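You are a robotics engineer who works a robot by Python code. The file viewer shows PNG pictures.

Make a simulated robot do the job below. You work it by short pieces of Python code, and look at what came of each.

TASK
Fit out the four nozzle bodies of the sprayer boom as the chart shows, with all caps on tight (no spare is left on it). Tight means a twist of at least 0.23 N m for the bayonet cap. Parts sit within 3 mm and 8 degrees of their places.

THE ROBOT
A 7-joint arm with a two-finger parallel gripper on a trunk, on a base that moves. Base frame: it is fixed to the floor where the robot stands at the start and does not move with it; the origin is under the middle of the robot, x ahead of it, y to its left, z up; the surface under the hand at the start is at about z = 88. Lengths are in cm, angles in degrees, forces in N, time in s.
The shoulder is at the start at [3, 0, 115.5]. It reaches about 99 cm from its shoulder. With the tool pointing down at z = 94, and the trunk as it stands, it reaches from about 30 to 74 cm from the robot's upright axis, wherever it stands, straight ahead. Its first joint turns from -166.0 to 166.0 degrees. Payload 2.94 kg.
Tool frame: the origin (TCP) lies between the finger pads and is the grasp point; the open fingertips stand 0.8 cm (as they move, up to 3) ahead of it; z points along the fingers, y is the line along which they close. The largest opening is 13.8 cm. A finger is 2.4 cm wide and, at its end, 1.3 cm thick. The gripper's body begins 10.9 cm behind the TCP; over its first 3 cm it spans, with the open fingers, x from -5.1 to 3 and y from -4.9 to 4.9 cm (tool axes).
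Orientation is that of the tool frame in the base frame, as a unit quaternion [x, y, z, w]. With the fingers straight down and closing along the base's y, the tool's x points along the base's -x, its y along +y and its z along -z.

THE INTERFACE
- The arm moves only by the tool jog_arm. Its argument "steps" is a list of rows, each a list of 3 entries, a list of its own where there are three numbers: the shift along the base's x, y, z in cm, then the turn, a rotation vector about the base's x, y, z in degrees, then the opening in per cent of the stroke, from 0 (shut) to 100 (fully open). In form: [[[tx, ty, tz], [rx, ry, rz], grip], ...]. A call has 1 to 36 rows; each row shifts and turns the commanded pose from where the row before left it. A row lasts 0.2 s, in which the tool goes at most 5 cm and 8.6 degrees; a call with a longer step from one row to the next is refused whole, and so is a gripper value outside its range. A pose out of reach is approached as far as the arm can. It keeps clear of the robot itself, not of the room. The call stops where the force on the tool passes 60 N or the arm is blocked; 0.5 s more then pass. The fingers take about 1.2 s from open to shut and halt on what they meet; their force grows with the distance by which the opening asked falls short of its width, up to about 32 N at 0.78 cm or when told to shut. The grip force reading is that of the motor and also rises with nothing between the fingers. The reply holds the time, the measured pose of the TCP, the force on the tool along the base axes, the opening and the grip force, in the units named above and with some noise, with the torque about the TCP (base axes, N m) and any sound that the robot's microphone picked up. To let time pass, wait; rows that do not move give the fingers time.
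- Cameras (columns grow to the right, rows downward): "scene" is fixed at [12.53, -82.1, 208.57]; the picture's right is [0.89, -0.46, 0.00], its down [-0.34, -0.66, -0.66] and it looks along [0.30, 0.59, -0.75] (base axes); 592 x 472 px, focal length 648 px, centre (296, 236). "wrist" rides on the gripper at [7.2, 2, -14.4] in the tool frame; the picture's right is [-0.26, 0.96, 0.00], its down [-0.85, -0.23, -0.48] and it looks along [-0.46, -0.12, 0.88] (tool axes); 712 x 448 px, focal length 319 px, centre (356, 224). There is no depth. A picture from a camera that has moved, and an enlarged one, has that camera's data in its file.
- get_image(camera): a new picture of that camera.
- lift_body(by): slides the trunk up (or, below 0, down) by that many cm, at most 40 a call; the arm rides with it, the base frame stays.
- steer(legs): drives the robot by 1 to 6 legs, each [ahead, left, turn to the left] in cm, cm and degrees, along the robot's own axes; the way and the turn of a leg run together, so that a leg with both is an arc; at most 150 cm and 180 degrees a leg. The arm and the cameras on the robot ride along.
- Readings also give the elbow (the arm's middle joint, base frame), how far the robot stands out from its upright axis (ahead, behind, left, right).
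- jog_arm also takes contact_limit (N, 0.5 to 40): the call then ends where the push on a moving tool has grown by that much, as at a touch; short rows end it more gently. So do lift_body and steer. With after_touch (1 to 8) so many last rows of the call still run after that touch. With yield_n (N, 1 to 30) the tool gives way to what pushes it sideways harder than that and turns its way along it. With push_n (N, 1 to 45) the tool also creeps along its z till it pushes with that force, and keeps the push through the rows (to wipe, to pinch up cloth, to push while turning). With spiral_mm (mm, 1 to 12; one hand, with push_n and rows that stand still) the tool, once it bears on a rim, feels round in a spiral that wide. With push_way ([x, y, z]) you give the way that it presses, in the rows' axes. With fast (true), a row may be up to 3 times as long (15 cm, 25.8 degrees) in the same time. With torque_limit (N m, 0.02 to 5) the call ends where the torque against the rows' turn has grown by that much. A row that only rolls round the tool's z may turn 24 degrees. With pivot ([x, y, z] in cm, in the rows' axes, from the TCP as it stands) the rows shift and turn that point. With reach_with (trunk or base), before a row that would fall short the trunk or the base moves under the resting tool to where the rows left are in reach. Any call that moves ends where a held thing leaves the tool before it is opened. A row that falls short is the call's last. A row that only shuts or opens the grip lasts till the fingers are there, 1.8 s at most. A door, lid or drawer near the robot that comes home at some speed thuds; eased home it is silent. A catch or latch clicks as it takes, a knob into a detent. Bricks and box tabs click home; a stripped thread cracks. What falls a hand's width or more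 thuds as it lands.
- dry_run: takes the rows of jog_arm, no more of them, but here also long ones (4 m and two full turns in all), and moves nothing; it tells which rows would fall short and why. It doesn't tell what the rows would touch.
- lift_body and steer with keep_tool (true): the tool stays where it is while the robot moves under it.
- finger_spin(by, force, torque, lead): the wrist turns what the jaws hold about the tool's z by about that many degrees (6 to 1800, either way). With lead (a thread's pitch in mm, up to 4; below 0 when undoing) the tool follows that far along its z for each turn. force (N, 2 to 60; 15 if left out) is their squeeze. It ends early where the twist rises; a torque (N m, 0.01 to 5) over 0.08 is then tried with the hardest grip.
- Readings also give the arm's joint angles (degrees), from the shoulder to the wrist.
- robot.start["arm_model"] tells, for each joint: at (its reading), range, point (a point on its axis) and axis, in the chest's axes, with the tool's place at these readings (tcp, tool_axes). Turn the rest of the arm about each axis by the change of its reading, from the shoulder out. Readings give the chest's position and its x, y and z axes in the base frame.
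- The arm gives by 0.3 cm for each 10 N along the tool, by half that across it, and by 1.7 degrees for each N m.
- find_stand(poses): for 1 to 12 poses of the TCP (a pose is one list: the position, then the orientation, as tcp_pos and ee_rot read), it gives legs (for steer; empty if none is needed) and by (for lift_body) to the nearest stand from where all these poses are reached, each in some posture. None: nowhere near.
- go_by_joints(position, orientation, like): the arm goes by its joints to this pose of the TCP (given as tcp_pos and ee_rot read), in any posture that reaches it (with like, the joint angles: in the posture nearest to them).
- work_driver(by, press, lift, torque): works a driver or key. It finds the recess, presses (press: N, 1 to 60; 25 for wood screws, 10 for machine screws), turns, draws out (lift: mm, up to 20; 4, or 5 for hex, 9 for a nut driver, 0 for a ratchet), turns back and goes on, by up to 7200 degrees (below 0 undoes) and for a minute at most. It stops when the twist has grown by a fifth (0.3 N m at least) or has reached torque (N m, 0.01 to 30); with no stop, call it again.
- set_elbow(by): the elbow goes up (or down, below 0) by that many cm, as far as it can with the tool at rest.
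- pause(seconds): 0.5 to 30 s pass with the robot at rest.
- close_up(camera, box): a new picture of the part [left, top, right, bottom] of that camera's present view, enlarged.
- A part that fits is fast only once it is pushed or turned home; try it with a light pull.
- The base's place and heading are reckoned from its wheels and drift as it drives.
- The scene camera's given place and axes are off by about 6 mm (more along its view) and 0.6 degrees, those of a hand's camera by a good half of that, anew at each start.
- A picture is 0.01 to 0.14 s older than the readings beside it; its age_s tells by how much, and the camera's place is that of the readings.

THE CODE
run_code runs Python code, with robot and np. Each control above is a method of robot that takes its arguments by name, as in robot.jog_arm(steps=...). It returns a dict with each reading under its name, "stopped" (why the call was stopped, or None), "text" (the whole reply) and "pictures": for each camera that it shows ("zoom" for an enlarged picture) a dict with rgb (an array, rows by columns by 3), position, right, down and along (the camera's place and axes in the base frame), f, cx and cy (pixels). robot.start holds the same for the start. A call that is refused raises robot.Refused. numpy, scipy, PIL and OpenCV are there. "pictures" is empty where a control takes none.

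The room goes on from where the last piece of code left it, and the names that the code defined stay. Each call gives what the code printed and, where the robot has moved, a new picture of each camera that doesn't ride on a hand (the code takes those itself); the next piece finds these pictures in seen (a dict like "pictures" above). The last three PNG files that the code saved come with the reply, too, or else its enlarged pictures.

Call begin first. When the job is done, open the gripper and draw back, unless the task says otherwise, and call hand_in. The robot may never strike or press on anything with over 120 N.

Request:
begin()

```text
The code runs in /workdir/runs/start0.
time_s: 0.0
tcp_pos: [43.05, 3.44, 119.06]
ee_rot: [0.0, 1.0, 0.0, 0.0]
contact_force: [-0.4, -0.6, 0.7]
wrist_torque: [0.0, -0.02, 0.0]
opening: 13.81
grip_force: 0.0
joint angles: [11.3, 3.4, 17.1, 100.5, -1.0, 76.3, 6.0]
elbow: [8.53, 0.01, 151.11]
trunk travel left (down, up): [-37.5, 7.9]
robot x, y, heading: [0.28, -0.22, -0.1]
stands out: [48.2, 28.3, 28.3, 28.3]
chest position: [0.01, -0.01, 115.47]
chest axes: [[1.0, 0.0, 0.0], [0.0, 1.0, 0.0], [0.0, 0.0, 1.0]]
at 0 s; pictures: scene
```

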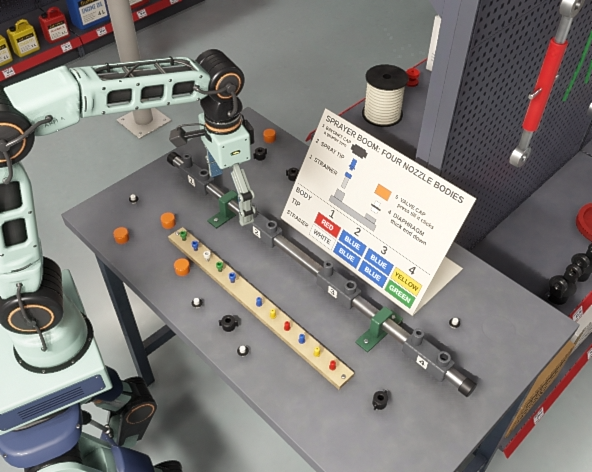

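```python
from PIL import Image
import json
print({k:(v if k not in('pictures',) else None) for k,v in robot.start.items()})
def save(p,name):
    Image.fromarray(np.asarray(p['rgb']).astype(np.uint8)).save(name)
r=robot.close_up(camera='scene',box=[280,100,480,320]); print(r['text']); save(r['pictures']['zoom'],'a.png')
r=robot.close_up(camera='scene',box=[100,120,300,300]); save(r['pictures']['zoom'],'b.png')
r=robot.get_image(camera='wrist'); save(r['pictures']['wrist'],'c.png')
print({k:v for k,v in r['pictures']['wrist'].items() if k!='rgb'})
```

```text
{'stopped': None, 'text': 'time_s: 0.0\ntcp_pos: [43.05, 3.44, 119.06]\nee_rot: [0.0, 1.0, 0.0, 0.0]\ncontact_force: [-0.4, -0.6, 0.7]\nwrist_torque: [0.0, -0.02, 0.0]\nopening: 13.81\ngrip_force: 0.0\njoint angles: [11.3, 3.4, 17.1, 100.5, -1.0, 76.3, 6.0]\nelbow: [8.53, 0.01, 151.11]\ntrunk travel left (down, up): [-37.5, 7.9]\nrobot x, y, heading: [0.28, -0.22, -0.1]\nstands out: [48.2, 28.3, 28.3, 28.3]\nchest position: [0.01, -0.01, 115.47]\nchest axes: [[1.0, 0.0, 0.0], [0.0, 1.0, 0.0], [0.0, 0.0, 1.0]]', 'time_s': 0.0, 'tcp_pos': [43.05, 3.44, 119.06], 'ee_rot': [0.0, 1.0, 0.0, 0.0], 'contact_force': [-0.4, -0.6, 0.7], 'wrist_torque': [0.0, -0.02, 0.0], 'opening': 13.81, 'grip_force': 0.0, 'joint angles': [11.3, 3.4, 17.1, 100.5, -1.0, 76.3, 6.0], 'elbow': [8.53, 0.01, 151.11], 'trunk travel left (down, up)': [-37.5, 7.9], 'robot x, y, heading': [0.28, -0.22, -0.1], 'stands out': [48.2, 28.3, 28.3, 28.3], 'chest position': [0.01, -0.01, 115.47], 'chest axes': [[1.0, 0.0, 0.0], [0.0, 1.0, 0.0], [0.0, 0.0, 1.0]], 'pictures': None, 'arm_model': {'at': [11.3, 3.38, 17.06, 100.51, -1.02, 76.26, 5.98], 'range': [[-164.0, 164.0], [-84.0, 118.0], [-147.0, 147.0], [2.0, 147.0], [-164.0, 164.0], [-115.0, 115.0], [-172.0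, 172.0]], 'point': [[3.0, 0.0, -14.0], [3.0, 0.0, 0.0], [3.63, -0.12, 10.78], [8.48, -0.07, 35.74], [20.12, 1.08, 36.4], [43.11, 3.49, 30.75], [43.11, 3.49, 23.75]], 'axis': [[0.0, 0.0, -1.0], [0.196, 0.9806, 0.0], [0.0579, -0.0116, 0.9983], [-0.0999, 0.9948, 0.0173], [0.9661, 0.1011, -0.2376], [-0.1041, 0.9946, 0.0], [-0.0001, 0.0, -1.0]], 'slides': [False, False, False, False, False, False, False], 'tcp': [43.11, 3.49, 3.55], 'tool_axes': [[-1.0, 0.0001, 0.0001], [0.0001, 1.0, 0.0], [-0.0001, 0.0, -1.0]]}}
2.15 times; it has an f, cx and cy of its own
{'position': array([ 35.92,   5.49, 133.46]), 'right': array([2.616e-01, 9.651e-01, 2.000e-04]), 'down': array([ 0.8489, -0.2301,  0.4758]), 'along': array([ 0.4593, -0.1244, -0.8795]), 'f': 319.1, 'cx': 356.0, 'cy': 224.0, 'age_s': 0.099}
at 0 s; pictures: a.png, b.png, c.png
```

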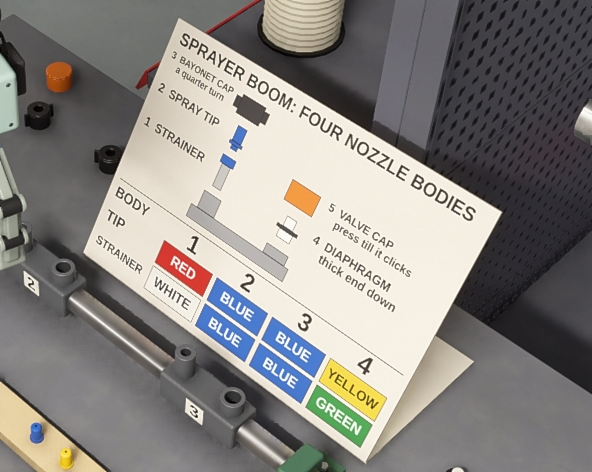

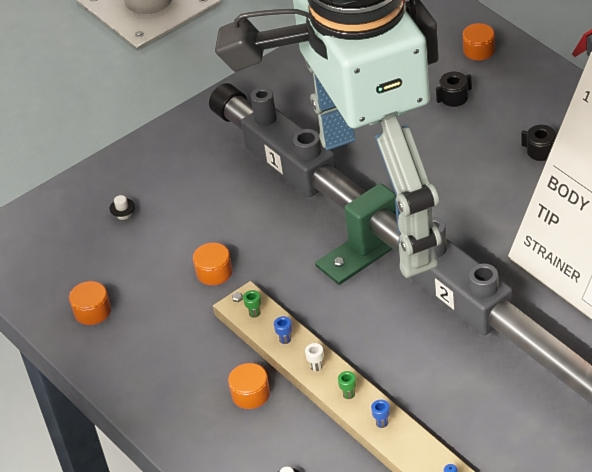

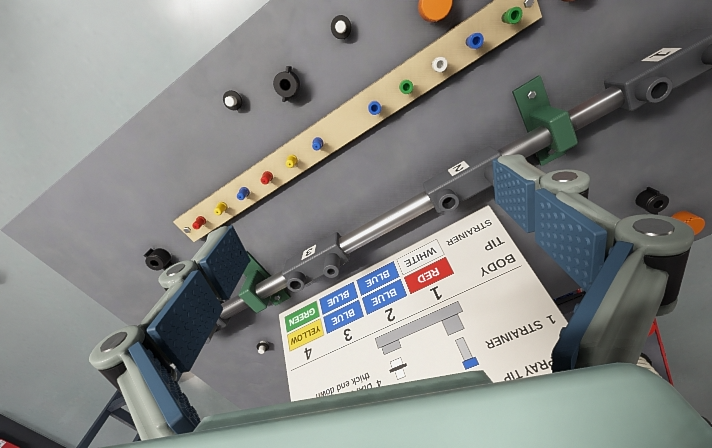

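```python
def cu(cam,box,name):
    r=robot.close_up(camera=cam,box=box); save(r['pictures']['zoom'],name); return r['pictures']['zoom']
cu('scene',[315,115,415,225],'a.png')
cu('scene',[180,240,280,370],'b.png')
cu('scene',[370,300,490,420],'c.png')
```

```text
at 0 s; pictures: a.png, b.png, c.png
```

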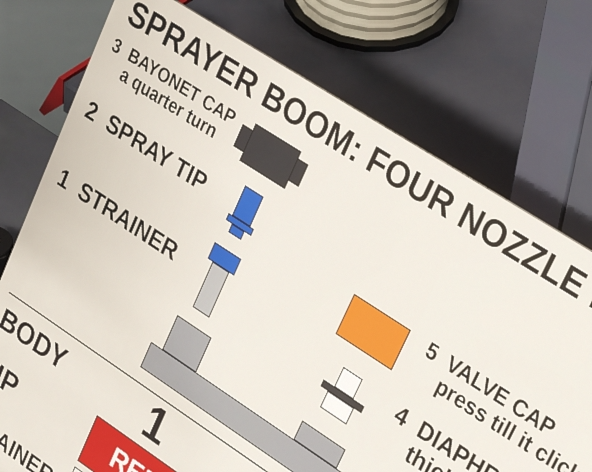

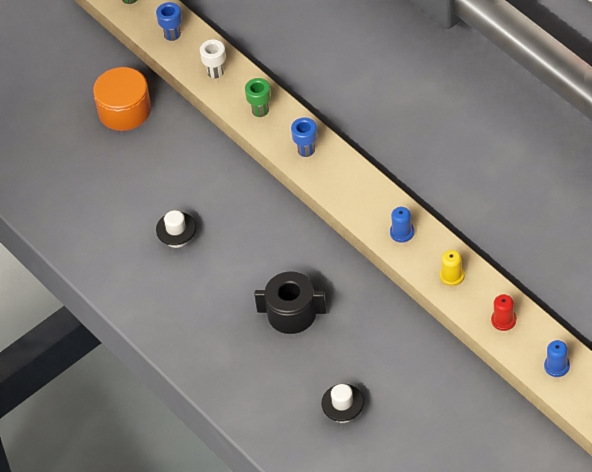

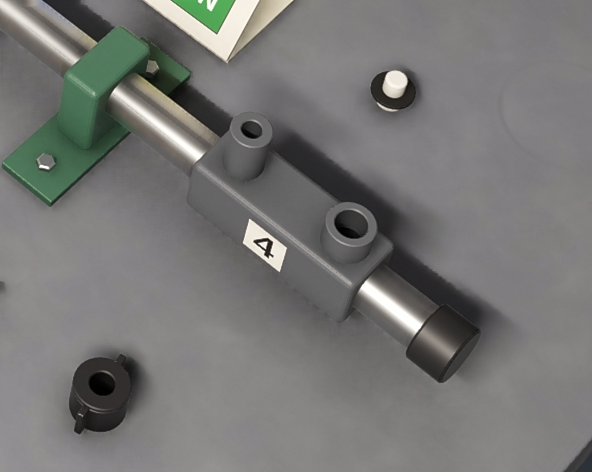

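```python
from scipy.spatial.transform import Rotation as Rot
import cv2, time
np.set_printoptions(precision=3,suppress=True,linewidth=150)
def ray(p,u,v):
    d=np.array(p['along'])+np.array(p['right'])*(u-p['cx'])/p['f']+np.array(p['down'])*(v-p['cy'])/p['f']
    return np.array(p['position'],float),d/np.linalg.norm(d)
def onz(p,u,v,z):
    o,d=ray(p,u,v); return o+d*(z-o[2])/d[2]
def proj(p,X):
    d=np.array(X,float)-p['position']; z=d@p['along']
    return np.array([p['cx']+p['f']*(d@p['right'])/z,p['cy']+p['f']*(d@p['down'])/z])
S0=robot.get_image(camera='scene')['pictures']['scene']
pts={'dia1':(133,198,89.5),'dia2':(197,301,89.5),'dia3':(243,350,89.5),'dia4':(454,322,89.5),
'or1':(121,233,90),'or2':(168,218,90),'or3':(182,265,90),'or4':(269,133,90),
'bay1':(260,152,90),'bay2':(292,172,90),'bay3':(229,321,90),'bay4':(380,398,90),
'st1':(183,232,92),'st5':(232,276,92),'tip1':(259,299,92),'tip6':(333,363,92),
'n1':(187,156,96),'v1':(204,172,95),'v2':(271,224,95),'n3':(327,264,96),'v3':(350,285,95),'n4':(418,333,96),'v4':(445,356,95),
'chartBL':(279,220,88),'chartBR':(412,315,88)}
for k,(u,v,z) in pts.items(): print(k,onz(S0,u,v,z))
W0=robot.get_image(camera='wrist')['pictures']['wrist']
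def tri(obs):
    A=np.zeros((3,3));b=np.zeros(3)
    for p,u,v in obs:
        o,d=ray(p,u,v);M=np.eye(3)-np.outer(d,d);A+=M;b+=M@o
    X=np.linalg.solve(A,b)
    return X,[np.round(proj(p,X)-[u,v],1) for p,u,v in obs]
print(tri([(S0,271,224),(W0,449,203)]))
print(tri([(S0,327,264),(W0,332,272)]))
print(tri([(S0,183,232),(W0,514,15)]))
print(tri([(S0,333,363),(W0,197,222)]))
```

```text
dia1 [29.574 42.565 89.5  ]
dia2 [32.192  4.406 89.5  ]
dia3 [ 36.146 -12.004  89.5  ]
dia4 [ 80.2   -26.805  89.5  ]
or1 [23.12  31.729 90.   ]
or2 [35.087 31.208 90.   ]
or3 [32.816 15.359 90.   ]
or4 [71.941 49.382 90.   ]
bay1 [66.191 43.184 90.   ]
bay2 [70.349 31.94  90.   ]
bay3 [36.344 -4.194 90.   ]
bay4 [ 55.815 -35.021  90.   ]
st1 [36.334 23.243 92.   ]
st5 [41.438  5.453 92.   ]
tip1 [44.154 -3.204 92.   ]
tip6 [ 50.741 -24.748  92.   ]
n1 [45.927 44.157 96.   ]
v1 [47.876 37.499 95.   ]
v2 [55.221 13.318 95.   ]
n3 [60.653 -4.186 96.   ]
v3 [ 62.67  -10.987  95.   ]
n4 [ 68.336 -28.627  96.   ]
v4 [ 70.541 -35.176  95.   ]
chartBL [60.259 19.506 88.   ]
chartBR [ 73.822 -20.255  88.   ]
(array([55.078, 12.398, 96.348]), [array([ 1. , -1.1]), array([-1.2, -2.5])])
(array([60.585, -4.878, 97.445]), [array([ 1.5, -1.8]), array([-1.7, -3.4])])
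(array([36.721, 23.287, 91.765]), [array([1.6, 0. ]), array([ 1.2, -4.1])])
(array([ 51.483, -23.925,  90.409]), [array([ 0.9, -0.6]), array([-0.5, -1.3])])
at 0 s; pictures: none, as the robot has not moved
```

```python
U=np.array([0.296,-0.955,0]);Wv=np.array([0.955,0.296,0])
for k,(u,v) in {'cornerNL':(62,215),'edge':(320,470),'far left':(249,107),'farR':(578,325),'edgeR':(462,470)}.items():
    X=onz(S0,u,v,88);print(k,X,X@U,X@Wv)
for k,(u,v,z) in pts.items():
    X=onz(S0,u,v,z);print(k,round(X@U,1),round(X@Wv,1),round(np.hypot(*X[:2]),1))
for P in ([71.9,49.4,89.5],[80.2,-26.8,89.5],[70.5,-35,97],[23,31.7,89.5],[70.3,32,89.5]):
    print(P,robot.find_stand(poses=[P+[0,1,0,0]])['text'])
cu('scene',[0,230,240,472],'a.png')
```

```text
cornerNL [11.757 46.572 88.   ] -40.996128165934174 25.013576150732707
edge [ 38.573 -41.614  88.   ] 51.15922648570735 24.519151779770354
far left [72.889 65.344 88.   ] -40.82837542934493 88.95041631284687
farR [104.961 -39.376  88.   ] 68.67199858924477 88.58221668428907
edgeR [ 62.309 -53.898  88.   ] 69.91641745471823 43.55158981467358
dia1 -31.9 40.8 51.8
dia2 5.3 32.0 32.5
dia3 22.2 31.0 38.1
dia4 49.3 68.7 84.6
or1 -23.5 31.5 39.3
or2 -19.4 42.7 47.0
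or3 -5.0 35.9 36.2
or4 -25.9 83.3 87.3
bay1 -21.6 76.0 79.0
bay2 -9.7 76.6 77.3
bay3 14.8 33.5 36.6
bay4 50.0 42.9 65.9
st1 -11.4 41.6 43.1
st5 7.1 41.2 41.8
tip1 16.1 41.2 44.3
tip6 38.7 41.1 56.5
n1 -28.6 56.9 63.7
v1 -21.6 56.8 60.8
v2 3.6 56.7 56.8
n3 22.0 56.7 60.8
v3 29.0 56.6 63.6
n4 47.6 56.8 74.1
v4 54.5 57.0 78.8
chartBL -0.8 63.3 63.3
chartBR 41.2 64.5 76.5
[71.9, 49.4, 89.5] legs: [[22.5, 82.5, 0.0]]
by: 0.0
[80.2, -26.8, 89.5] legs: [[22.5, -30.0, 0.0], [0.0, 0.0, 15.0]]
by: 0.0
[70.5, -35, 97] legs: [[15.0, -22.5, 0.0]]
by: 0.0
[23, 31.7, 89.5] legs: []
by: 0.0
[70.3, 32, 89.5] legs: [[22.5, 7.5, 0.0]]
by: -30.0
at 0 s; pictures: scene, a.png
```

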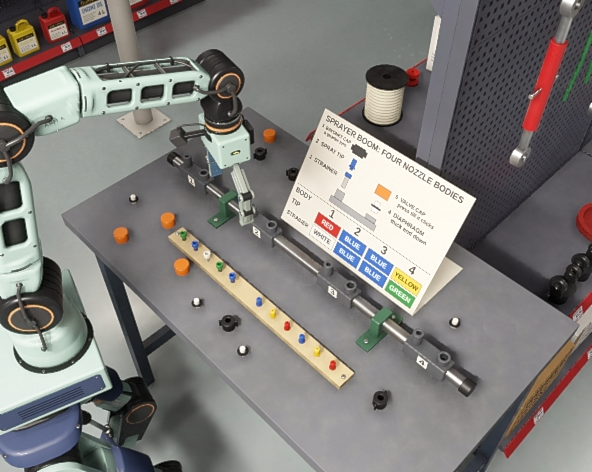

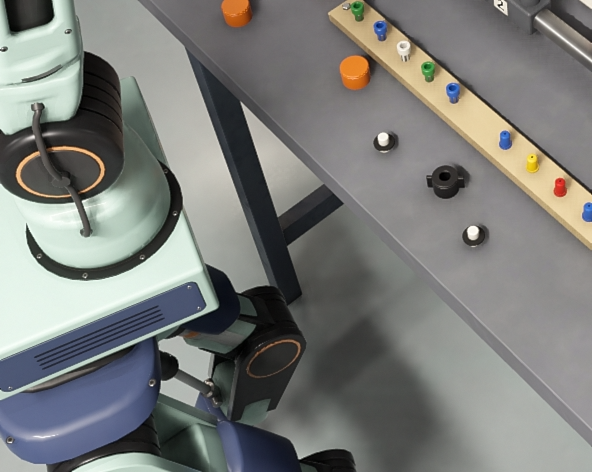

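```python
r=robot.get_image(camera='wrist'); print(r.keys())
R0=Rot.from_quat([0,1,0,0])
G={'grip':100.0}
last={'r':robot.start}
def upd(r):
    if 'tcp_pos' in r: last['r']=r
    return r
def pose():
    r=last['r']; return np.array(r['tcp_pos'],float),Rot.from_quat(r['ee_rot'])
def ori(yaw,tilt=0,tdir=None):
    # yaw about base z; tilt: fingers lean away from robot (about tool y)
    return Rot.from_euler('z',yaw,degrees=True)*Rot.from_euler('y',-tilt,degrees=True)*R0
def brief(r):
    print('t',r.get('time_s'),'p',r.get('tcp_pos'),'rv',np.round((Rot.from_quat(r['ee_rot'])*R0.inv()).as_euler('xyz',degrees=True),1),'F',r.get('contact_force'),'T',r.get('wrist_torque'),'op',r.get('opening'),'gf',r.get('grip_force'),'stop',r.get('stopped'), {k:r[k] for k in r if 'sound' in k})
def rows_to(P,R=None,grip=None,step=3.0,astep=7.0,frm=None):
    p,Rc=frm if frm else pose()
    g=G['grip'] if grip is None else grip
    d=np.array(P,float)-p
    rv=np.zeros(3) if R is None else np.degrees((R*Rc.inv()).as_rotvec())
    n=int(max(1,np.ceil(np.linalg.norm(d)/step),np.ceil(np.linalg.norm(rv)/astep)))
    return [[list(map(float,d/n)),list(map(float,rv/n)),float(g)] for _ in range(n)]
def jog(rows,**kw):
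    r=None
    for i in range(0,len(rows),36):
        r=upd(robot.jog_arm(steps=rows[i:i+36],**kw))
        if r['stopped']: print('STOPPED',r['stopped']);break
    G['grip']=rows[-1][2]
    return r
def goto(P,R=None,grip=None,step=3.0,astep=7.0,**kw):
    return jog(rows_to(P,R,grip,step,astep),**kw)
YB=17.2
r=goto([41,8,106],ori(YB),grip=40); print(r['text']); print(r.keys())
r=robot.get_image(camera='wrist'); save(r['pictures']['wrist'],'a.png'); print(r['text'])
```

```text
dict_keys(['stopped', 'text', 'taken', 'pictures'])
time_s: 1.5
tcp_pos: [41.2, 8.01, 106.0]
ee_rot: [-0.149, 0.989, -0.002, 0.002]
contact_force: [-0.1, -0.3, -0.7]
wrist_torque: [0.01, 0.0, 0.03]
opening: 5.49
grip_force: 0.1
joint angles: [6.9, 8.5, 20.4, 117.4, -3.8, 54.5, -1.6]
elbow: [11.51, 0.29, 150.72]
joints allow a turn about the tool's z of: [180.0, -230.0]
trunk travel left (down, up): [-37.5, 7.9]
robot x, y, heading: [0.28, -0.22, -0.1]
stands out: [46.4, 28.3, 28.3, 28.3]
chest position: [-0.02, -0.02, 115.47]
chest axes: [[1.0, 0.0, 0.0004], [0.0, 1.0, 0.0001], [-0.0004, -0.0001, 1.0]]
dict_keys(['stopped', 'text', 'time_s', 'tcp_pos', 'ee_rot', 'contact_force', 'wrist_torque', 'opening', 'grip_force', 'joint angles', 'elbow', "joints allow a turn about the tool's z of", 'trunk travel left (down, up)', 'robot x, y, heading', 'stands out', 'chest position', 'chest axes', 'pictures'])
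taken
at 2 s; pictures: scene, a.png
```

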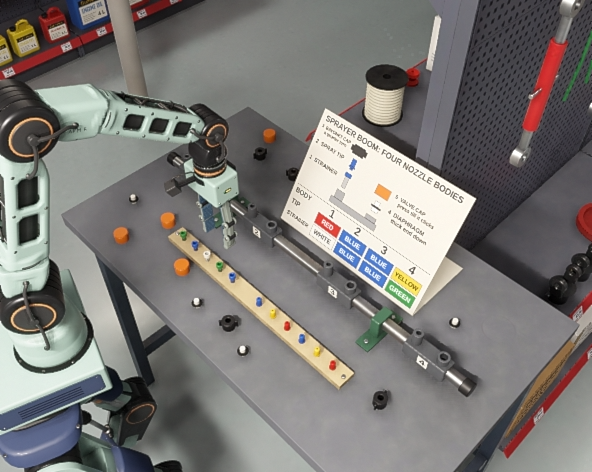

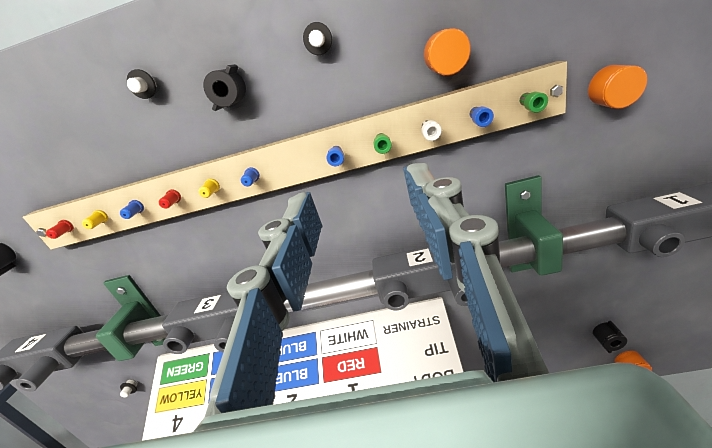

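```python
W=r['pictures']['wrist']
print({k:v for k,v in W.items() if k!='rgb'})
z=cu('wrist',[300,110,460,210],'a.png'); print({k:v for k,v in z.items() if k!='rgb'},z['rgb'].shape)
z=cu('wrist',[130,140,290,240],'b.png')
z=cu('wrist',[110,10,350,130],'c.png');print({k:v for k,v in z.items() if k!='rgb'},z['rgb'].shape)
```

```text
{'position': array([ 33.63,   7.84, 120.32]), 'right': array([-0.034,  0.999, -0.003]), 'down': array([0.877, 0.031, 0.479]), 'along': array([ 0.479,  0.014, -0.878]), 'f': 319.1, 'cx': 356.0, 'cy': 224.0, 'age_s': 0.101}
{'position': array([ 33.63,   7.84, 120.32]), 'right': array([-0.034,  0.999, -0.003]), 'down': array([0.877, 0.031, 0.479]), 'along': array([ 0.479,  0.014, -0.878]), 'f': 1419.8, 'cx': 249.2, 'cy': 508.8, 'age_s': 0.101} (448, 712, 3)
{'position': array([ 33.63,   7.84, 120.32]), 'right': array([-0.034,  0.999, -0.003]), 'down': array([0.877, 0.031, 0.479]), 'along': array([ 0.479,  0.014, -0.878]), 'f': 946.5, 'cx': 729.8, 'cy': 664.5, 'age_s': 0.101} (448, 712, 3)
at 2 s; pictures: a.png, b.png, c.png
```

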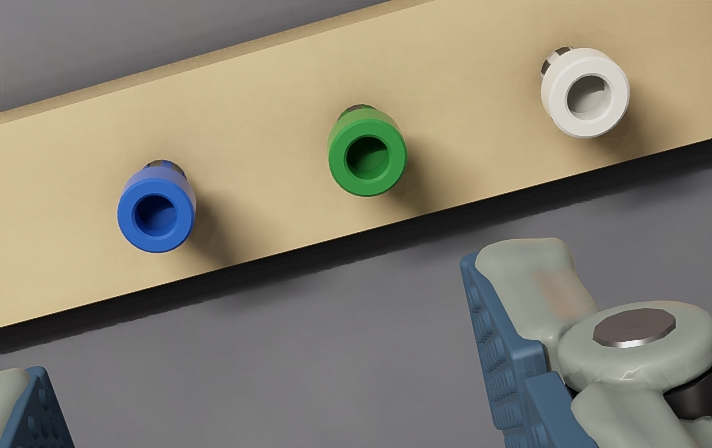

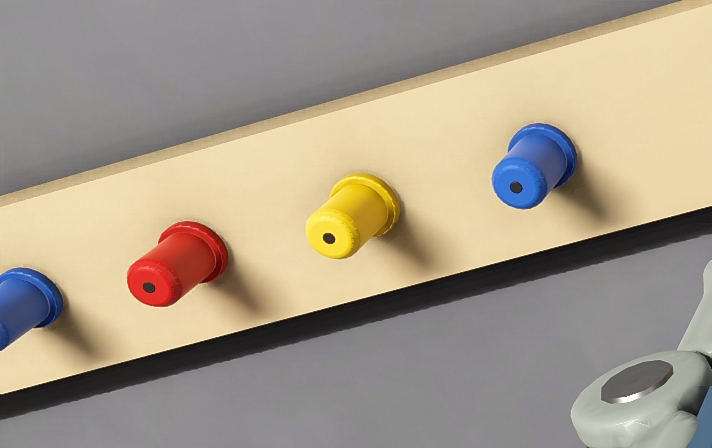

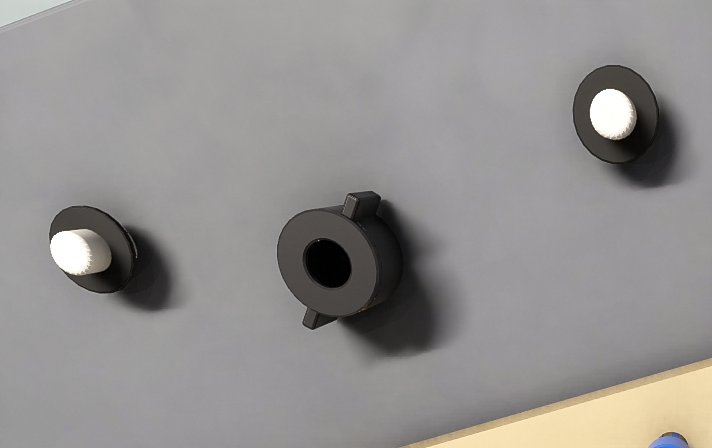

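```python
tips0=[onz(W,u,v,91.5) for u,v in [(246,182),(204,194),(163,205),(124,215),(87,224),(50,233)]]
strs0=[onz(W,u,v,92) for u,v in [(539,101),(485,117),(432,131),(382,145),(335,158)]]
print(np.array(tips0),np.array(strs0))
def still(n=2):
    return jog([[[0,0,0],[0,0,0],G['grip']]]*n)
def zoom_at(X,full,half=36,cam='wrist'):
    u,v=proj(full,X)
    H,Wd=full['rgb'].shape[:2]
    hw=half*Wd/H
    if not(8<u<Wd-8 and 8<v<H-8) or (np.array(X)-full['position'])@full['along']<0: return None
    l=min(max(u-hw,0),Wd-2*hw);t=min(max(v-half,0),H-2*half)
    return robot.close_up(camera=cam,box=[int(l),int(t),int(l+2*hw),int(t+2*half)])['pictures']['zoom']
def wimg():
    return robot.get_image(camera='wrist')['pictures']['wrist']
CAL=[]
def calshot():
    r=still(3); full=wimg()
    zs={}
    for i,X in enumerate(tips0): zs['t%d'%i]=zoom_at(X,full,40)
    for i,X in enumerate(strs0): zs['s%d'%i]=zoom_at(X,full,40)
    CAL.append({'r':{k:v for k,v in r.items() if k!='pictures'},'full':full,'z':zs}); brief(r)
t0=time.time()
goto([41,8,106],ori(YB),grip=70); calshot()
print(time.time()-t0)
c=(tips0[1]+tips0[2])/2
goto([c[0],c[1],99],ori(YB)); calshot()
goto([c[0],c[1],99],ori(YB+60)); calshot()
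save(CAL[-1]['full'],'a.png');save(CAL[-2]['full'],'b.png')
```

```text
[[ 45.129  -2.429  91.5  ]
 [ 46.528  -6.711  91.5  ]
 [ 47.869 -11.04   91.5  ]
 [ 49.138 -15.293  91.5  ]
 [ 50.326 -19.445  91.5  ]
 [ 51.551 -23.73   91.5  ]] [[36.866 23.145 92.   ]
 [38.295 18.94  92.   ]
 [39.619 14.593 92.   ]
 [40.99  10.327 92.   ]
 [42.32   6.145 92.   ]]
t 2.9 p [40.92, 8.14, 106.02] rv [ 0.1  0.1 17.1] F [-0.4, 0.7, 0.0] T [-0.01, 0.02, 0.01] op 9.63 gf 0.1 stop None {}
8.24260950088501
t 5.5 p [47.01, -8.92, 99.19] rv [ 0.1  0.1 17.1] F [-0.6, 1.2, -0.1] T [0.01, 0.01, 0.0] op 9.63 gf 0.0 stop None {}
t 8.4 p [47.3, -8.77, 98.74] rv [-0.1 -0.3 77.1] F [0.4, 0.0, -0.3] T [0.02, 0.02, -0.02] op 9.63 gf 0.1 stop None {}
at 8 s; pictures: scene, a.png, b.png
```

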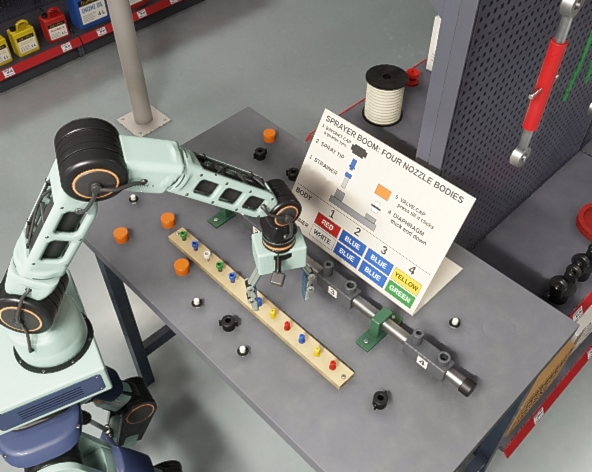

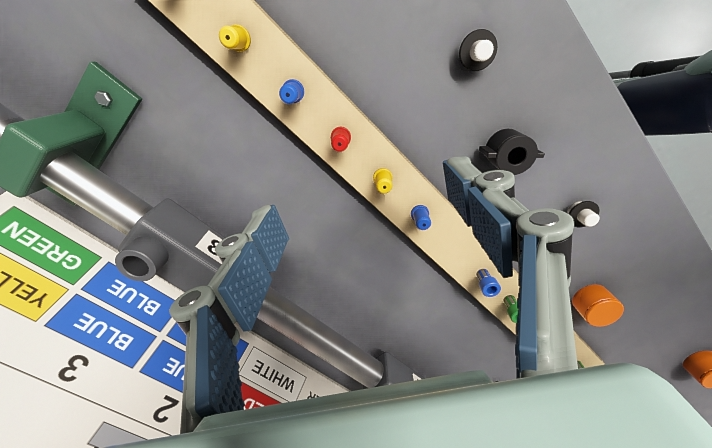

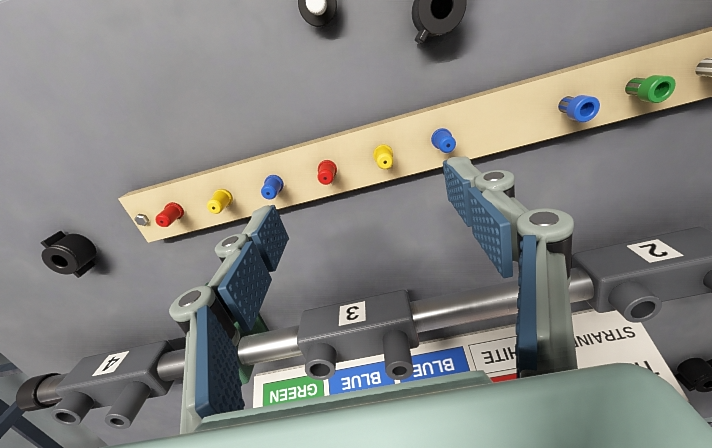

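```python
for i in range(5):
    r=still(1); f=wimg(); print(r['tcp_pos'],r['ee_rot'],f['position'],np.round(f['along'],4), r['joint angles'])
for i in range(4):
    r=upd(robot.pause(seconds=0.5)); f=wimg(); print(r['tcp_pos'],r['ee_rot'],f['position'],np.round(f['along'],4),r['contact_force'])
print(repr(f['along'][0]),repr(f['position'][0]))
```

```text
[47.3, -8.77, 98.74] [-0.623, 0.782, 0.001, 0.002] [ 43.89 -15.56 113.19] [ 0.225  0.424 -0.878] [31.1, 24.8, 23.8, 109.8, -12.7, 48.1, -77.8]
[47.3, -8.77, 98.74] [-0.623, 0.782, 0.001, 0.002] [ 43.89 -15.56 113.18] [ 0.225  0.424 -0.878] [31.1, 24.8, 23.8, 109.8, -12.7, 48.1, -77.8]
[47.3, -8.77, 98.74] [-0.623, 0.782, 0.001, 0.002] [ 43.89 -15.56 113.18] [ 0.225  0.424 -0.878] [31.1, 24.8, 23.8, 109.8, -12.7, 48.1, -77.8]
[47.3, -8.77, 98.74] [-0.623, 0.782, 0.001, 0.002] [ 43.89 -15.56 113.18] [ 0.225  0.424 -0.878] [31.1, 24.8, 23.8, 109.8, -12.7, 48.1, -77.8]
[47.3, -8.77, 98.74] [-0.623, 0.782, 0.001, 0.002] [ 43.89 -15.56 113.18] [ 0.225  0.424 -0.878] [31.1, 24.8, 23.8, 109.8, -12.7, 48.1, -77.8]
[47.3, -8.77, 98.74] [-0.623, 0.782, 0.001, 0.002] [ 43.89 -15.56 113.18] [ 0.225  0.424 -0.878] [-0.3, 0.5, 0.3]
[47.3, -8.77, 98.74] [-0.623, 0.782, 0.001, 0.002] [ 43.89 -15.56 113.18] [ 0.225  0.424 -0.878] [0.1, -1.3, -1.4]
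[47.3, -8.77, 98.74] [-0.623, 0.782, 0.001, 0.002] [ 43.89 -15.56 113.18] [ 0.225  0.424 -0.878] [0.7, 0.7, -0.3]
[47.3, -8.77, 98.74] [-0.623, 0.782, 0.001, 0.002] [ 43.89 -15.56 113.18] [ 0.225  0.424 -0.878] [0.7, -0.2, 0.4]
np.float64(0.2248) np.float64(43.89)
at 12 s; pictures: scene
```

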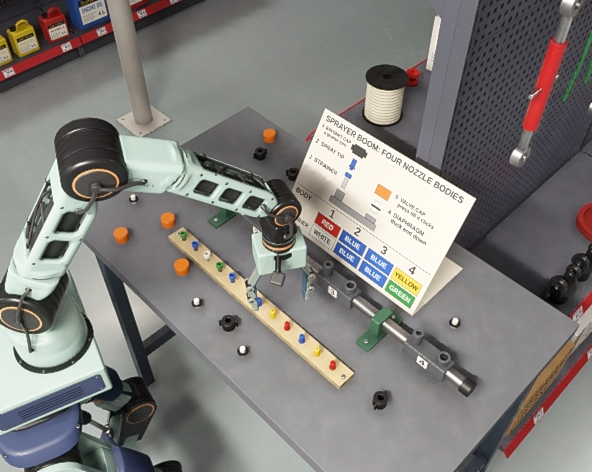

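```python
goto([c[0]-2,c[1],103],ori(YB+95)); calshot()
goto([c[0]-2,c[1]+3,103],ori(YB+30)); calshot()
goto([c[0]-2,c[1]-6,103],ori(YB-30)); calshot()
goto([c[0],c[1],99],ori(YB-60)); calshot()
goto([c[0]-2,c[1],103],ori(YB-100)); calshot()
goto([c[0]-6,c[1],101],ori(YB)); calshot()
goto([c[0]-3,c[1]+10,98],ori(YB)); calshot()
goto([c[0]+2,c[1]-8,97],ori(YB)); calshot()
save(CAL[-1]['full'],'a.png')
def crop(p,X,h=60):
    u,v=proj(p,X); im=np.pad(p['rgb'],((h,h),(h,h),(0,0)));u=int(np.clip(u,0,p['rgb'].shape[1]-1));v=int(np.clip(v,0,p['rgb'].shape[0]-1))
    return im[v:v+2*h,u:u+2*h]
rows=[]
for C in CAL:
    rows.append(np.vstack([crop(C['z']['t%d'%i],tips0[i],50) if C['z']['t%d'%i] else np.zeros((100,100,3),np.uint8) for i in range(6)]))
Image.fromarray(np.hstack(rows).astype(np.uint8)).save('b.png')
```

```text
t 14.2 p [45.06, -9.06, 103.11] rv [ -0.1   0.3 112.3] F [-0.3, 0.3, -0.9] T [0.0, -0.01, 0.01] op 9.63 gf 0.0 stop None {}
t 17.4 p [45.36, -5.83, 102.98] rv [ 0.3 -0.2 47.4] F [-0.3, 0.5, -0.2] T [-0.01, -0.01, 0.02] op 9.63 gf 0.1 stop None {}
t 20.3 p [45.23, -14.93, 103.0] rv [ -0.1  -0.  -12.7] F [-0.8, -1.2, 0.4] T [0.0, 0.04, 0.0] op 9.63 gf 0.0 stop None {}
t 22.5 p [47.21, -8.93, 98.93] rv [ -0.1   0.3 -42.8] F [-0.3, 0.2, -0.4] T [0.0, -0.01, 0.0] op 9.63 gf 0.0 stop None {}
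t 24.8 p [45.03, -8.89, 103.26] rv [  0.2  -0.  -83. ] F [0.2, 0.6, 0.4] T [0.01, 0.0, 0.01] op 9.63 gf 0.0 stop None {}
t 29.0 p [41.08, -8.98, 100.75] rv [-0.2 -0.3 17.4] F [0.3, 0.5, -0.9] T [0.01, 0.0, 0.01] op 9.63 gf 0.1 stop None {}
t 31.0 p [44.43, 1.15, 97.97] rv [ 0.   0.2 17.4] F [0.3, 0.2, -0.3] T [0.0, 0.01, 0.0] op 9.63 gf 0.1 stop None {}
t 33.5 p [49.07, -17.1, 96.99] rv [-0.1 -0.2 16.9] F [-0.3, 0.3, -0.3] T [0.0, -0.03, 0.0] op 9.63 gf 0.0 stop None {}
at 34 s; pictures: scene, a.png, b.png
```

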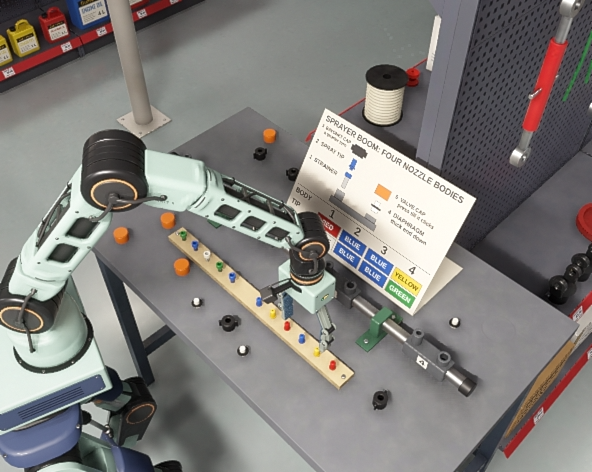

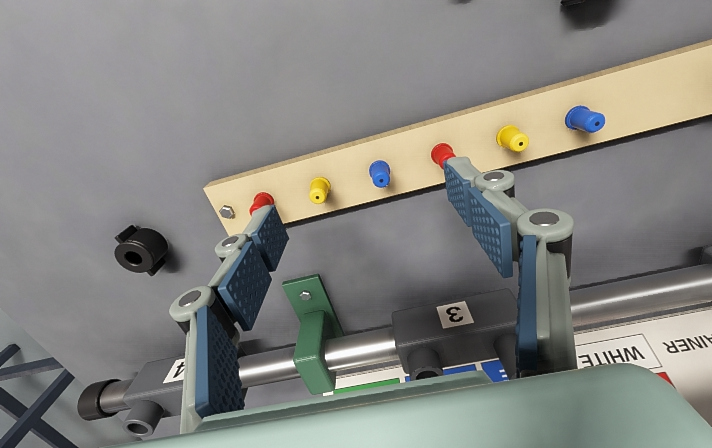

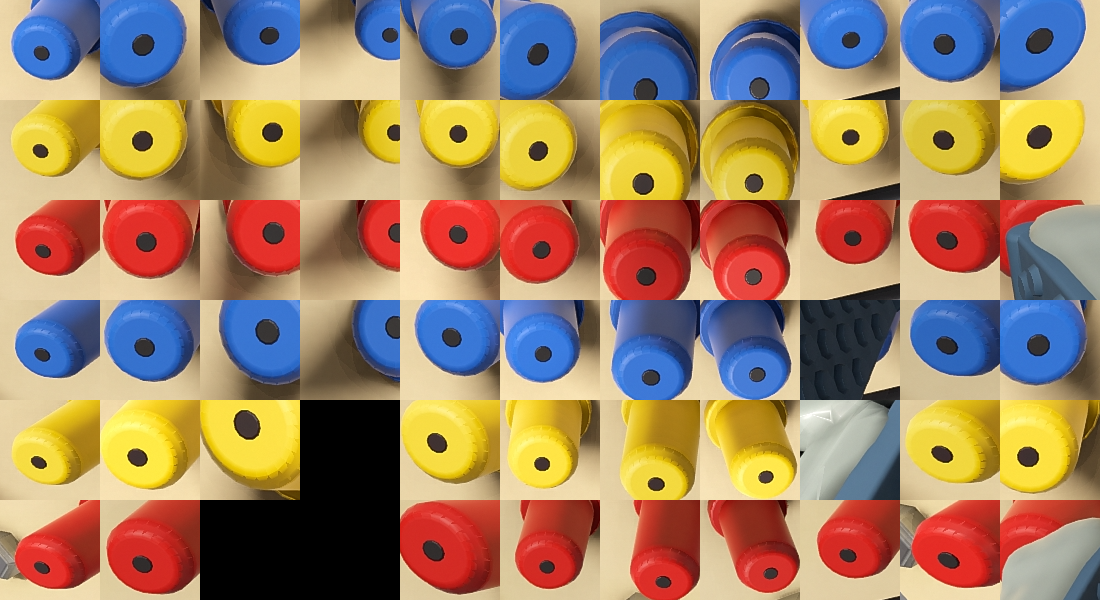

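```python
from scipy import ndimage as ndi
from scipy.optimize import least_squares
def dot(p,X,R=75):
    u,v=proj(p,X); im=p['rgb'].astype(float); m=im.max(2)<90
    m=ndi.binary_fill_holes(ndi.binary_closing(m,iterations=1))
    lab,n=ndi.label(m); best=None
    for k in range(1,n+1):
        ys,xs=np.nonzero(lab==k)
        if 80<len(ys)<1000:
            cu_,cv_=xs.mean()+.5,ys.mean()+.5
            ev=np.linalg.eigvalsh(np.cov(xs,ys))
            fill=len(ys)/(4*np.pi*np.sqrt(ev.prod()))
            d=np.hypot(cu_-u,cv_-v)
            if d<R and fill>0.95 and ev[1]/ev[0]<2.5 and (best is None or d<best[0]): best=(d,cu_,cv_)
    return best
OBS=[]
for ci,C in enumerate(CAL):
    for i in range(6):
        p=C['z']['t%d'%i]
        if p is None: continue
        b=dot(p,tips0[i])
        if b: OBS.append((ci,i,p,b[1],b[2]))
print(len(OBS))
CC=np.zeros(6)
def fix(p,cc=None):
    cc=CC if cc is None else cc
    M=np.array([p['right'],p['down'],p['along']]).T
    u_,s_,vt=np.linalg.svd(M);M=u_@vt
    q=dict(p); q['position']=np.array(p['position'])+M@cc[:3]
    M2=M@Rot.from_rotvec(np.radians(cc[3:6])).as_matrix()
    q['right'],q['down'],q['along']=M2.T
    return q
def res(x):
    out=[]
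    for ci,i,p,u,v in OBS:
        q=fix(p,x[:6]);X=x[6+3*i:9+3*i]
        dist=np.linalg.norm(X-q['position'])
        out+=list((proj(q,X)-[u,v])/q['f']*dist*10)
    return np.array(out+list(x[:3]*0.3)+list(x[3:6]*0.3))
x0=np.r_[np.zeros(6),np.ravel(tips0)]
s=least_squares(res,x0)
print(s.x[:6]);print(s.x[6:].reshape(6,3));e=res(s.x)[:-6].reshape(-1,2);print('rms mm',e.std())
for ci in range(len(CAL)):
    idx=[k for k,o in enumerate(OBS) if o[0]==ci];print(ci,e[idx].mean(0),e[idx].std(0))
cov=np.linalg.inv(s.jac.T@s.jac)*e.var();print(np.sqrt(np.diag(cov))[:9])
```

```text
56
[-0.347 -0.279  0.103 -0.146  0.045  0.332]
[[ 44.956  -2.8    91.275]
 [ 46.282  -7.105  91.278]
 [ 47.603 -11.39   91.298]
 [ 48.943 -15.694  91.277]
 [ 50.295 -19.986  91.215]
 [ 51.589 -24.235  91.274]]
rms mm 0.5900640738666515
0 [ 0.79  -0.647] [0.111 0.016]
1 [ 0.08  -0.018] [0.141 0.174]
2 [ 0.594 -0.945] [0.143 0.157]
3 [-1.06   0.562] [0.08  0.072]
4 [-0.145 -0.276] [0.194 0.032]
5 [-0.194  0.509] [0.108 0.093]
6 [-0.35  -0.918] [0.104 0.294]
7 [0.18  0.415] [0.185 0.51 ]
8 [-0.565  0.767] [0.071 0.217]
9 [-0.015  0.873] [0.198 0.286]
10 [ 0.648 -0.184] [0.02  0.078]
[0.048 0.664 1.242 0.132 0.098 0.071 0.021 0.021 1.415]
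at 34 s; pictures: none, as the robot has not moved
```

```python
CC=s.x[:6].copy(); TIPS=s.x[6:].reshape(6,3).copy()
def uw(u,w,z): return U*u+Wv*w+np.array([0,0,z])
goto([49,-17,102],ori(YB))
goto(uw(37,32,102),ori(YB))
r=jog([[[0,0,0],[0,0,0],0]]); brief(r)
r=goto(uw(37,32,94),ori(YB)); brief(r)
f=wimg(); save(f,'a.png'); cu('wrist',[270,130,450,270],'b.png')
r=jog([[[0,0,-0.2],[0,0,0],0]]*30,contact_limit=3); brief(r); print(r['text'])
r=upd(robot.pause(seconds=1)); brief(r)
cu('wrist',[270,130,450,270],'c.png')
```

```text
t 36.7 p [41.18, -25.58, 101.58] rv [ 0.2 -0.  17.2] F [0.1, 0.4, 0.1] T [0.0, 0.01, -0.03] op 0.0 gf 21.7 stop None {}
t 37.8 p [41.62, -25.74, 94.31] rv [-0.1  0.4 17.2] F [-0.9, 0.1, -0.2] T [-0.02, 0.01, 0.01] op 0.0 gf 21.2 stop None {}
STOPPED stopped in row 20: the force on the tool changed by as much as was asked; the commanded pose now lies on the row's line, as far along as the tool got
t 42.3 p [41.72, -26.04, 90.67] rv [-0.1  0.4 17.4] F [0.4, -0.2, 1.6] T [0.04, -0.03, 0.03] op 0.0 gf 21.9 stop stopped in row 20: the force on the tool changed by as much as was asked; the commanded pose now lies on the row's line, as far along as the tool got {}
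time_s: 42.3
tcp_pos: [41.72, -26.04, 90.67]
ee_rot: [-0.151, 0.989, -0.001, -0.003]
contact_force: [0.4, -0.2, 1.6]
wrist_torque: [0.04, -0.03, 0.03]
opening: 0.0
grip_force: 21.9
joint angles: [39.5, 33.7, 7.2, 109.3, -7.1, 37.7, -45.2]
elbow: [20.72, -14.19, 143.78]
joints allow a turn about the tool's z of: [270.0, -170.0]
trunk travel left (down, up): [-37.5, 7.9]
robot x, y, heading: [0.28, -0.22, -0.1]
stands out: [47.1, 28.3, 28.3, 31.3]
chest position: [0.01, -0.01, 115.47]
chest axes: [[1.0, 0.0, 0.0], [0.0, 1.0, 0.0], [0.0, 0.0, 1.0]]
stopped in row 20: the force on the tool changed by as much as was asked; the commanded pose now lies on the row's line, as far along as the tool got
t 43.3 p [41.72, -26.04, 90.67] rv [-0.1  0.4 17.2] F [0.4, -0.9, 1.0] T [-0.01, -0.04, 0.01] op 0.0 gf 21.6 stop None {}
at 43 s; pictures: scene, a.png, b.png, c.png
```

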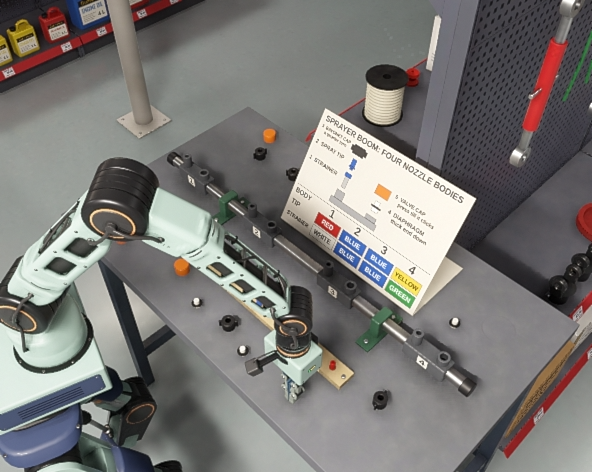

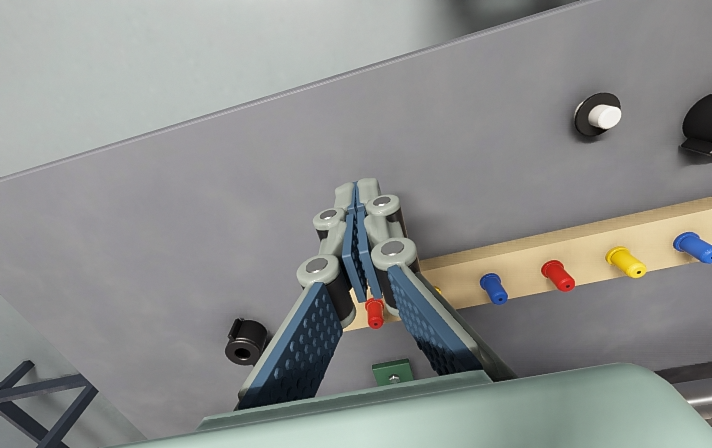

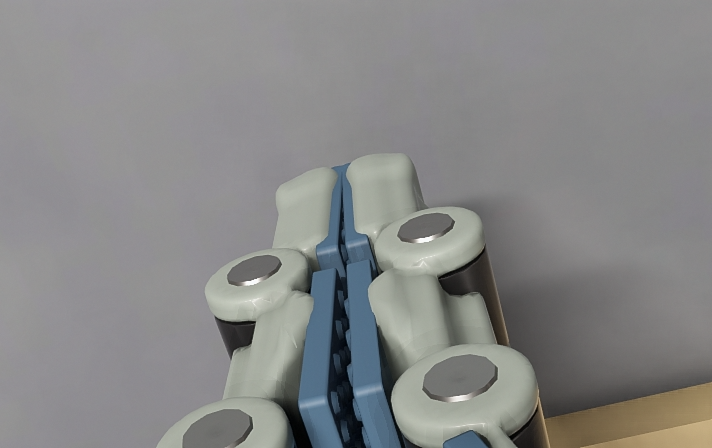

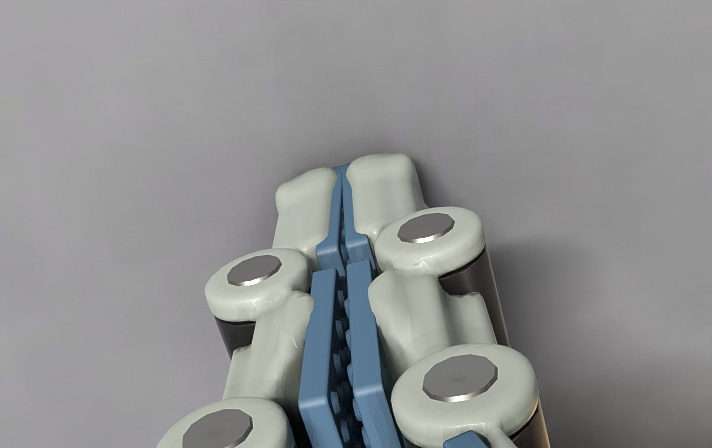

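```python
MT=np.array([[-0.26,0.96,0],[-0.85,-0.23,-0.48],[-0.46,-0.12,0.88]])
# exact nominal camera-in-tool from logged data
Ms=[];ps=[]
for C in CAL:
    Rt=Rot.from_quat(C['r']['ee_rot']).as_matrix();f=C['full']
    Ms.append(Rt.T@np.array([f['right'],f['down'],f['along']]).T); ps.append(Rt.T@(f['position']-np.array(C['r']['tcp_pos'])))
MCT=np.mean(Ms,0);u_,s_,vt=np.linalg.svd(MCT);MCT=u_@vt;PCT=np.mean(ps,0);print(MCT,PCT,np.std(ps,0))
def toolcam(p):
    q=dict(p);q['position']=PCT;q['right'],q['down'],q['along']=MCT.T;return fix(q)
def toolpose(p):
    M=np.array([p['right'],p['down'],p['along']]).T;u_,s_,vt=np.linalg.svd(M);M=u_@vt
    Rt=M@MCT.T;return np.array(p['position'])-Rt@PCT,Rot.from_matrix(Rt)
z=cu('wrist',[320,160,400,210],'a.png')
q=toolcam(z)
for X in ([1.2,0,2.7],[1.0,0,2.7],[1.2,0,3],[1.2,0,0],[1.2,0,1],[0,0,2.7]): print(X,proj(q,X))
r=jog([[[0,0,1.5],[0,0,0],0]]*2);brief(r)
for d in ([0.1,0,0],[0.1,0,0],[0.1,0,0],[-0.1,0,0],[-0.1,0,0],[-0.1,0,0],[0,0.1,0],[0,0.1,0],[0,0.1,0],[0,-0.1,0],[0,-0.1,0],[0,-0.1,0]):
    r=jog([[d,[0,0,0],0]]);print(d,r['tcp_pos'],r['time_s'])
```

```text
[[-0.262 -0.849 -0.459]
 [ 0.965 -0.231 -0.124]
 [-0.001 -0.475  0.88 ]] [  7.269   1.944 -14.469] [0.062 0.085 0.11 ]
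[1.2, 0, 2.7] [324.205 205.797]
[1.0, 0, 2.7] [332.539 234.193]
[1.2, 0, 3] [323.965 188.833]
[1.2, 0, 0] [326.726 384.183]
[1.2, 0, 1] [325.707 312.143]
[0, 0, 2.7] [372.972 371.947]
t 44.1 p [41.6, -25.97, 93.65] rv [-0.1  0.4 17.4] F [0.4, -1.3, -0.2] T [0.01, 0.0, 0.02] op 0.0 gf 21.3 stop None {}
[0.1, 0, 0] [41.74, -25.97, 93.7] 44.4
[0.1, 0, 0] [41.74, -25.98, 93.64] 44.8
[0.1, 0, 0] [41.96, -25.98, 93.74] 45.3
[-0.1, 0, 0] [41.87, -25.92, 93.71] 45.8
[-0.1, 0, 0] [41.75, -25.86, 93.57] 46.5
[-0.1, 0, 0] [41.71, -25.88, 93.53] 46.8
[0, 0.1, 0] [41.51, -25.86, 93.66] 47.3
[0, 0.1, 0] [41.64, -25.84, 93.62] 47.8
[0, 0.1, 0] [41.65, -25.57, 93.63] 48.3
[0, -0.1, 0] [41.71, -25.71, 93.54] 48.8
[0, -0.1, 0] [41.71, -25.71, 93.53] 49.1
[0, -0.1, 0] [41.56, -25.89, 93.59] 49.5
at 50 s; pictures: scene, a.png
```

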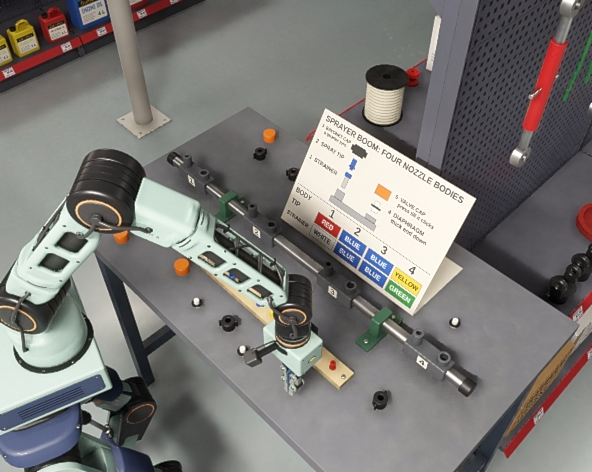

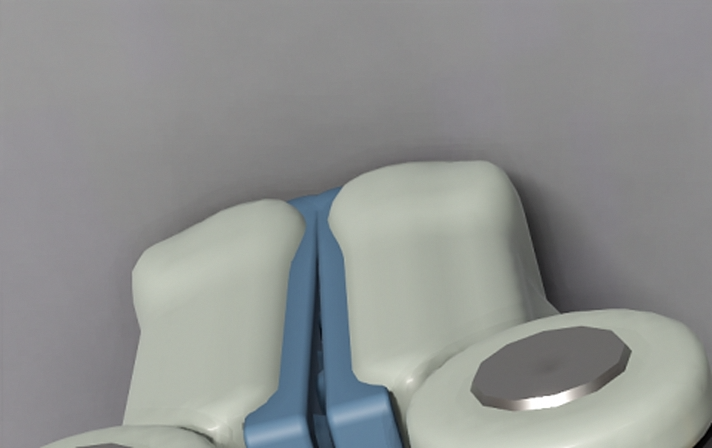

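```python
goto(uw(37,32,99),ori(YB),grip=70)
goto([47,-11,98],ori(YB))
def truepose(full):
    # fit camera translation from tip dots with fixed orientation
    obs=[]
    for i in (1,2,3):
        z=zoom_at(TIPS[i],fix(full),40)
        b=dot(fix(z),TIPS[i])
        if b: obs.append(onz(fix(z),b[1],b[2],TIPS[i][2])-TIPS[i])
    return np.mean(obs,0)[:2],obs
cmd=np.zeros(3);LOG=[]
for d in ([0,0,0],[0.1,0,0],[0.1,0,0],[0.1,0,0],[-0.1,0,0],[-0.1,0,0],[-0.1,0,0],[0,0.1,0],[0,0.1,0],[0,0.1,0],[0,-0.1,0],[0,-0.1,0],[0,-0.1,0]):
    r=jog([[d,[0,0,0],70]]+[[[0,0,0],[0,0,0],70]]*2);cmd+=d;f=wimg()
    zz=robot.close_up(camera='wrist',box=[260,130,420,230])['pictures']['zoom']
    b=dot(fix(zz),TIPS[2])
    if not LOG: ref=fix(zz)
    tp,tr=toolpose(f)
    mv=-(onz(ref,b[1],b[2],91.28)-TIPS[2])
    LOG.append((cmd.copy(),r['tcp_pos'],tp,mv))
    print(cmd[:2],'read',np.array(r['tcp_pos']),'cam',tp,np.round((tr*R0.inv()).as_euler('xyz',degrees=True),2),'seen',mv[:2])
```

```text
[0. 0.] read [ 47.01 -10.82  97.93] cam [ 47.042 -10.92   97.891] [-0.06  0.18 16.86] seen [0.007 0.08 ]
[0.1 0. ] read [ 47.19 -11.    98.  ] cam [ 47.248 -11.027  97.904] [-0.13  0.09 16.87] seen [0.084 0.033]
[0.2 0. ] read [ 47.17 -10.96  97.96] cam [ 47.172 -10.78   98.016] [-0.    0.2  16.91] seen [0.257 0.088]
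[0.3 0. ] read [ 47.31 -10.9   97.92] cam [ 47.303 -10.949  98.031] [-0.07  0.18 16.89] seen [0.346 0.035]
[0.2 0. ] read [ 47.11 -11.04  98.03] cam [ 47.222 -11.007  97.936] [ 0.02  0.2  16.9 ] seen [ 0.218 -0.014]
[0.1 0. ] read [ 47.08 -10.81  97.94] cam [ 47.192 -10.906  97.976] [-0.07  0.14 16.81] seen [0.193 0.105]
[0. 0.] read [ 47.03 -10.98  98.03] cam [ 47.072 -11.004  98.001] [ 0.01  0.08 16.78] seen [0.062 0.001]
[0.  0.1] read [ 47.07 -10.79  97.95] cam [ 47.012 -10.864  98.011] [ 0.03  0.23 16.84] seen [0.098 0.098]
[0.  0.2] read [ 46.95 -10.77  98.01] cam [ 47.072 -10.819  97.976] [ 0.02  0.2  16.88] seen [0.022 0.145]
[0.  0.3] read [ 46.96 -10.66  97.9 ] cam [ 47.083 -10.77   98.032] [-0.    0.16 16.97] seen [0.066 0.244]
[0.  0.2] read [ 46.96 -10.66  97.89] cam [ 47.084 -10.777  98.023] [ 0.    0.15 16.97] seen [0.061 0.235]
[0.  0.1] read [ 47.07 -10.92  97.9 ] cam [ 47.15  -10.926  97.976] [ 0.01  0.04 16.91] seen [0.082 0.056]
[0. 0.] read [ 47.01 -11.02  97.98] cam [ 47.092 -10.99   98.086] [ 0.05  0.18 16.88] seen [ 0.034 -0.045]
at 61 s; pictures: scene, 229_zoom.png, 232_zoom.png, 235_zoom.png
```

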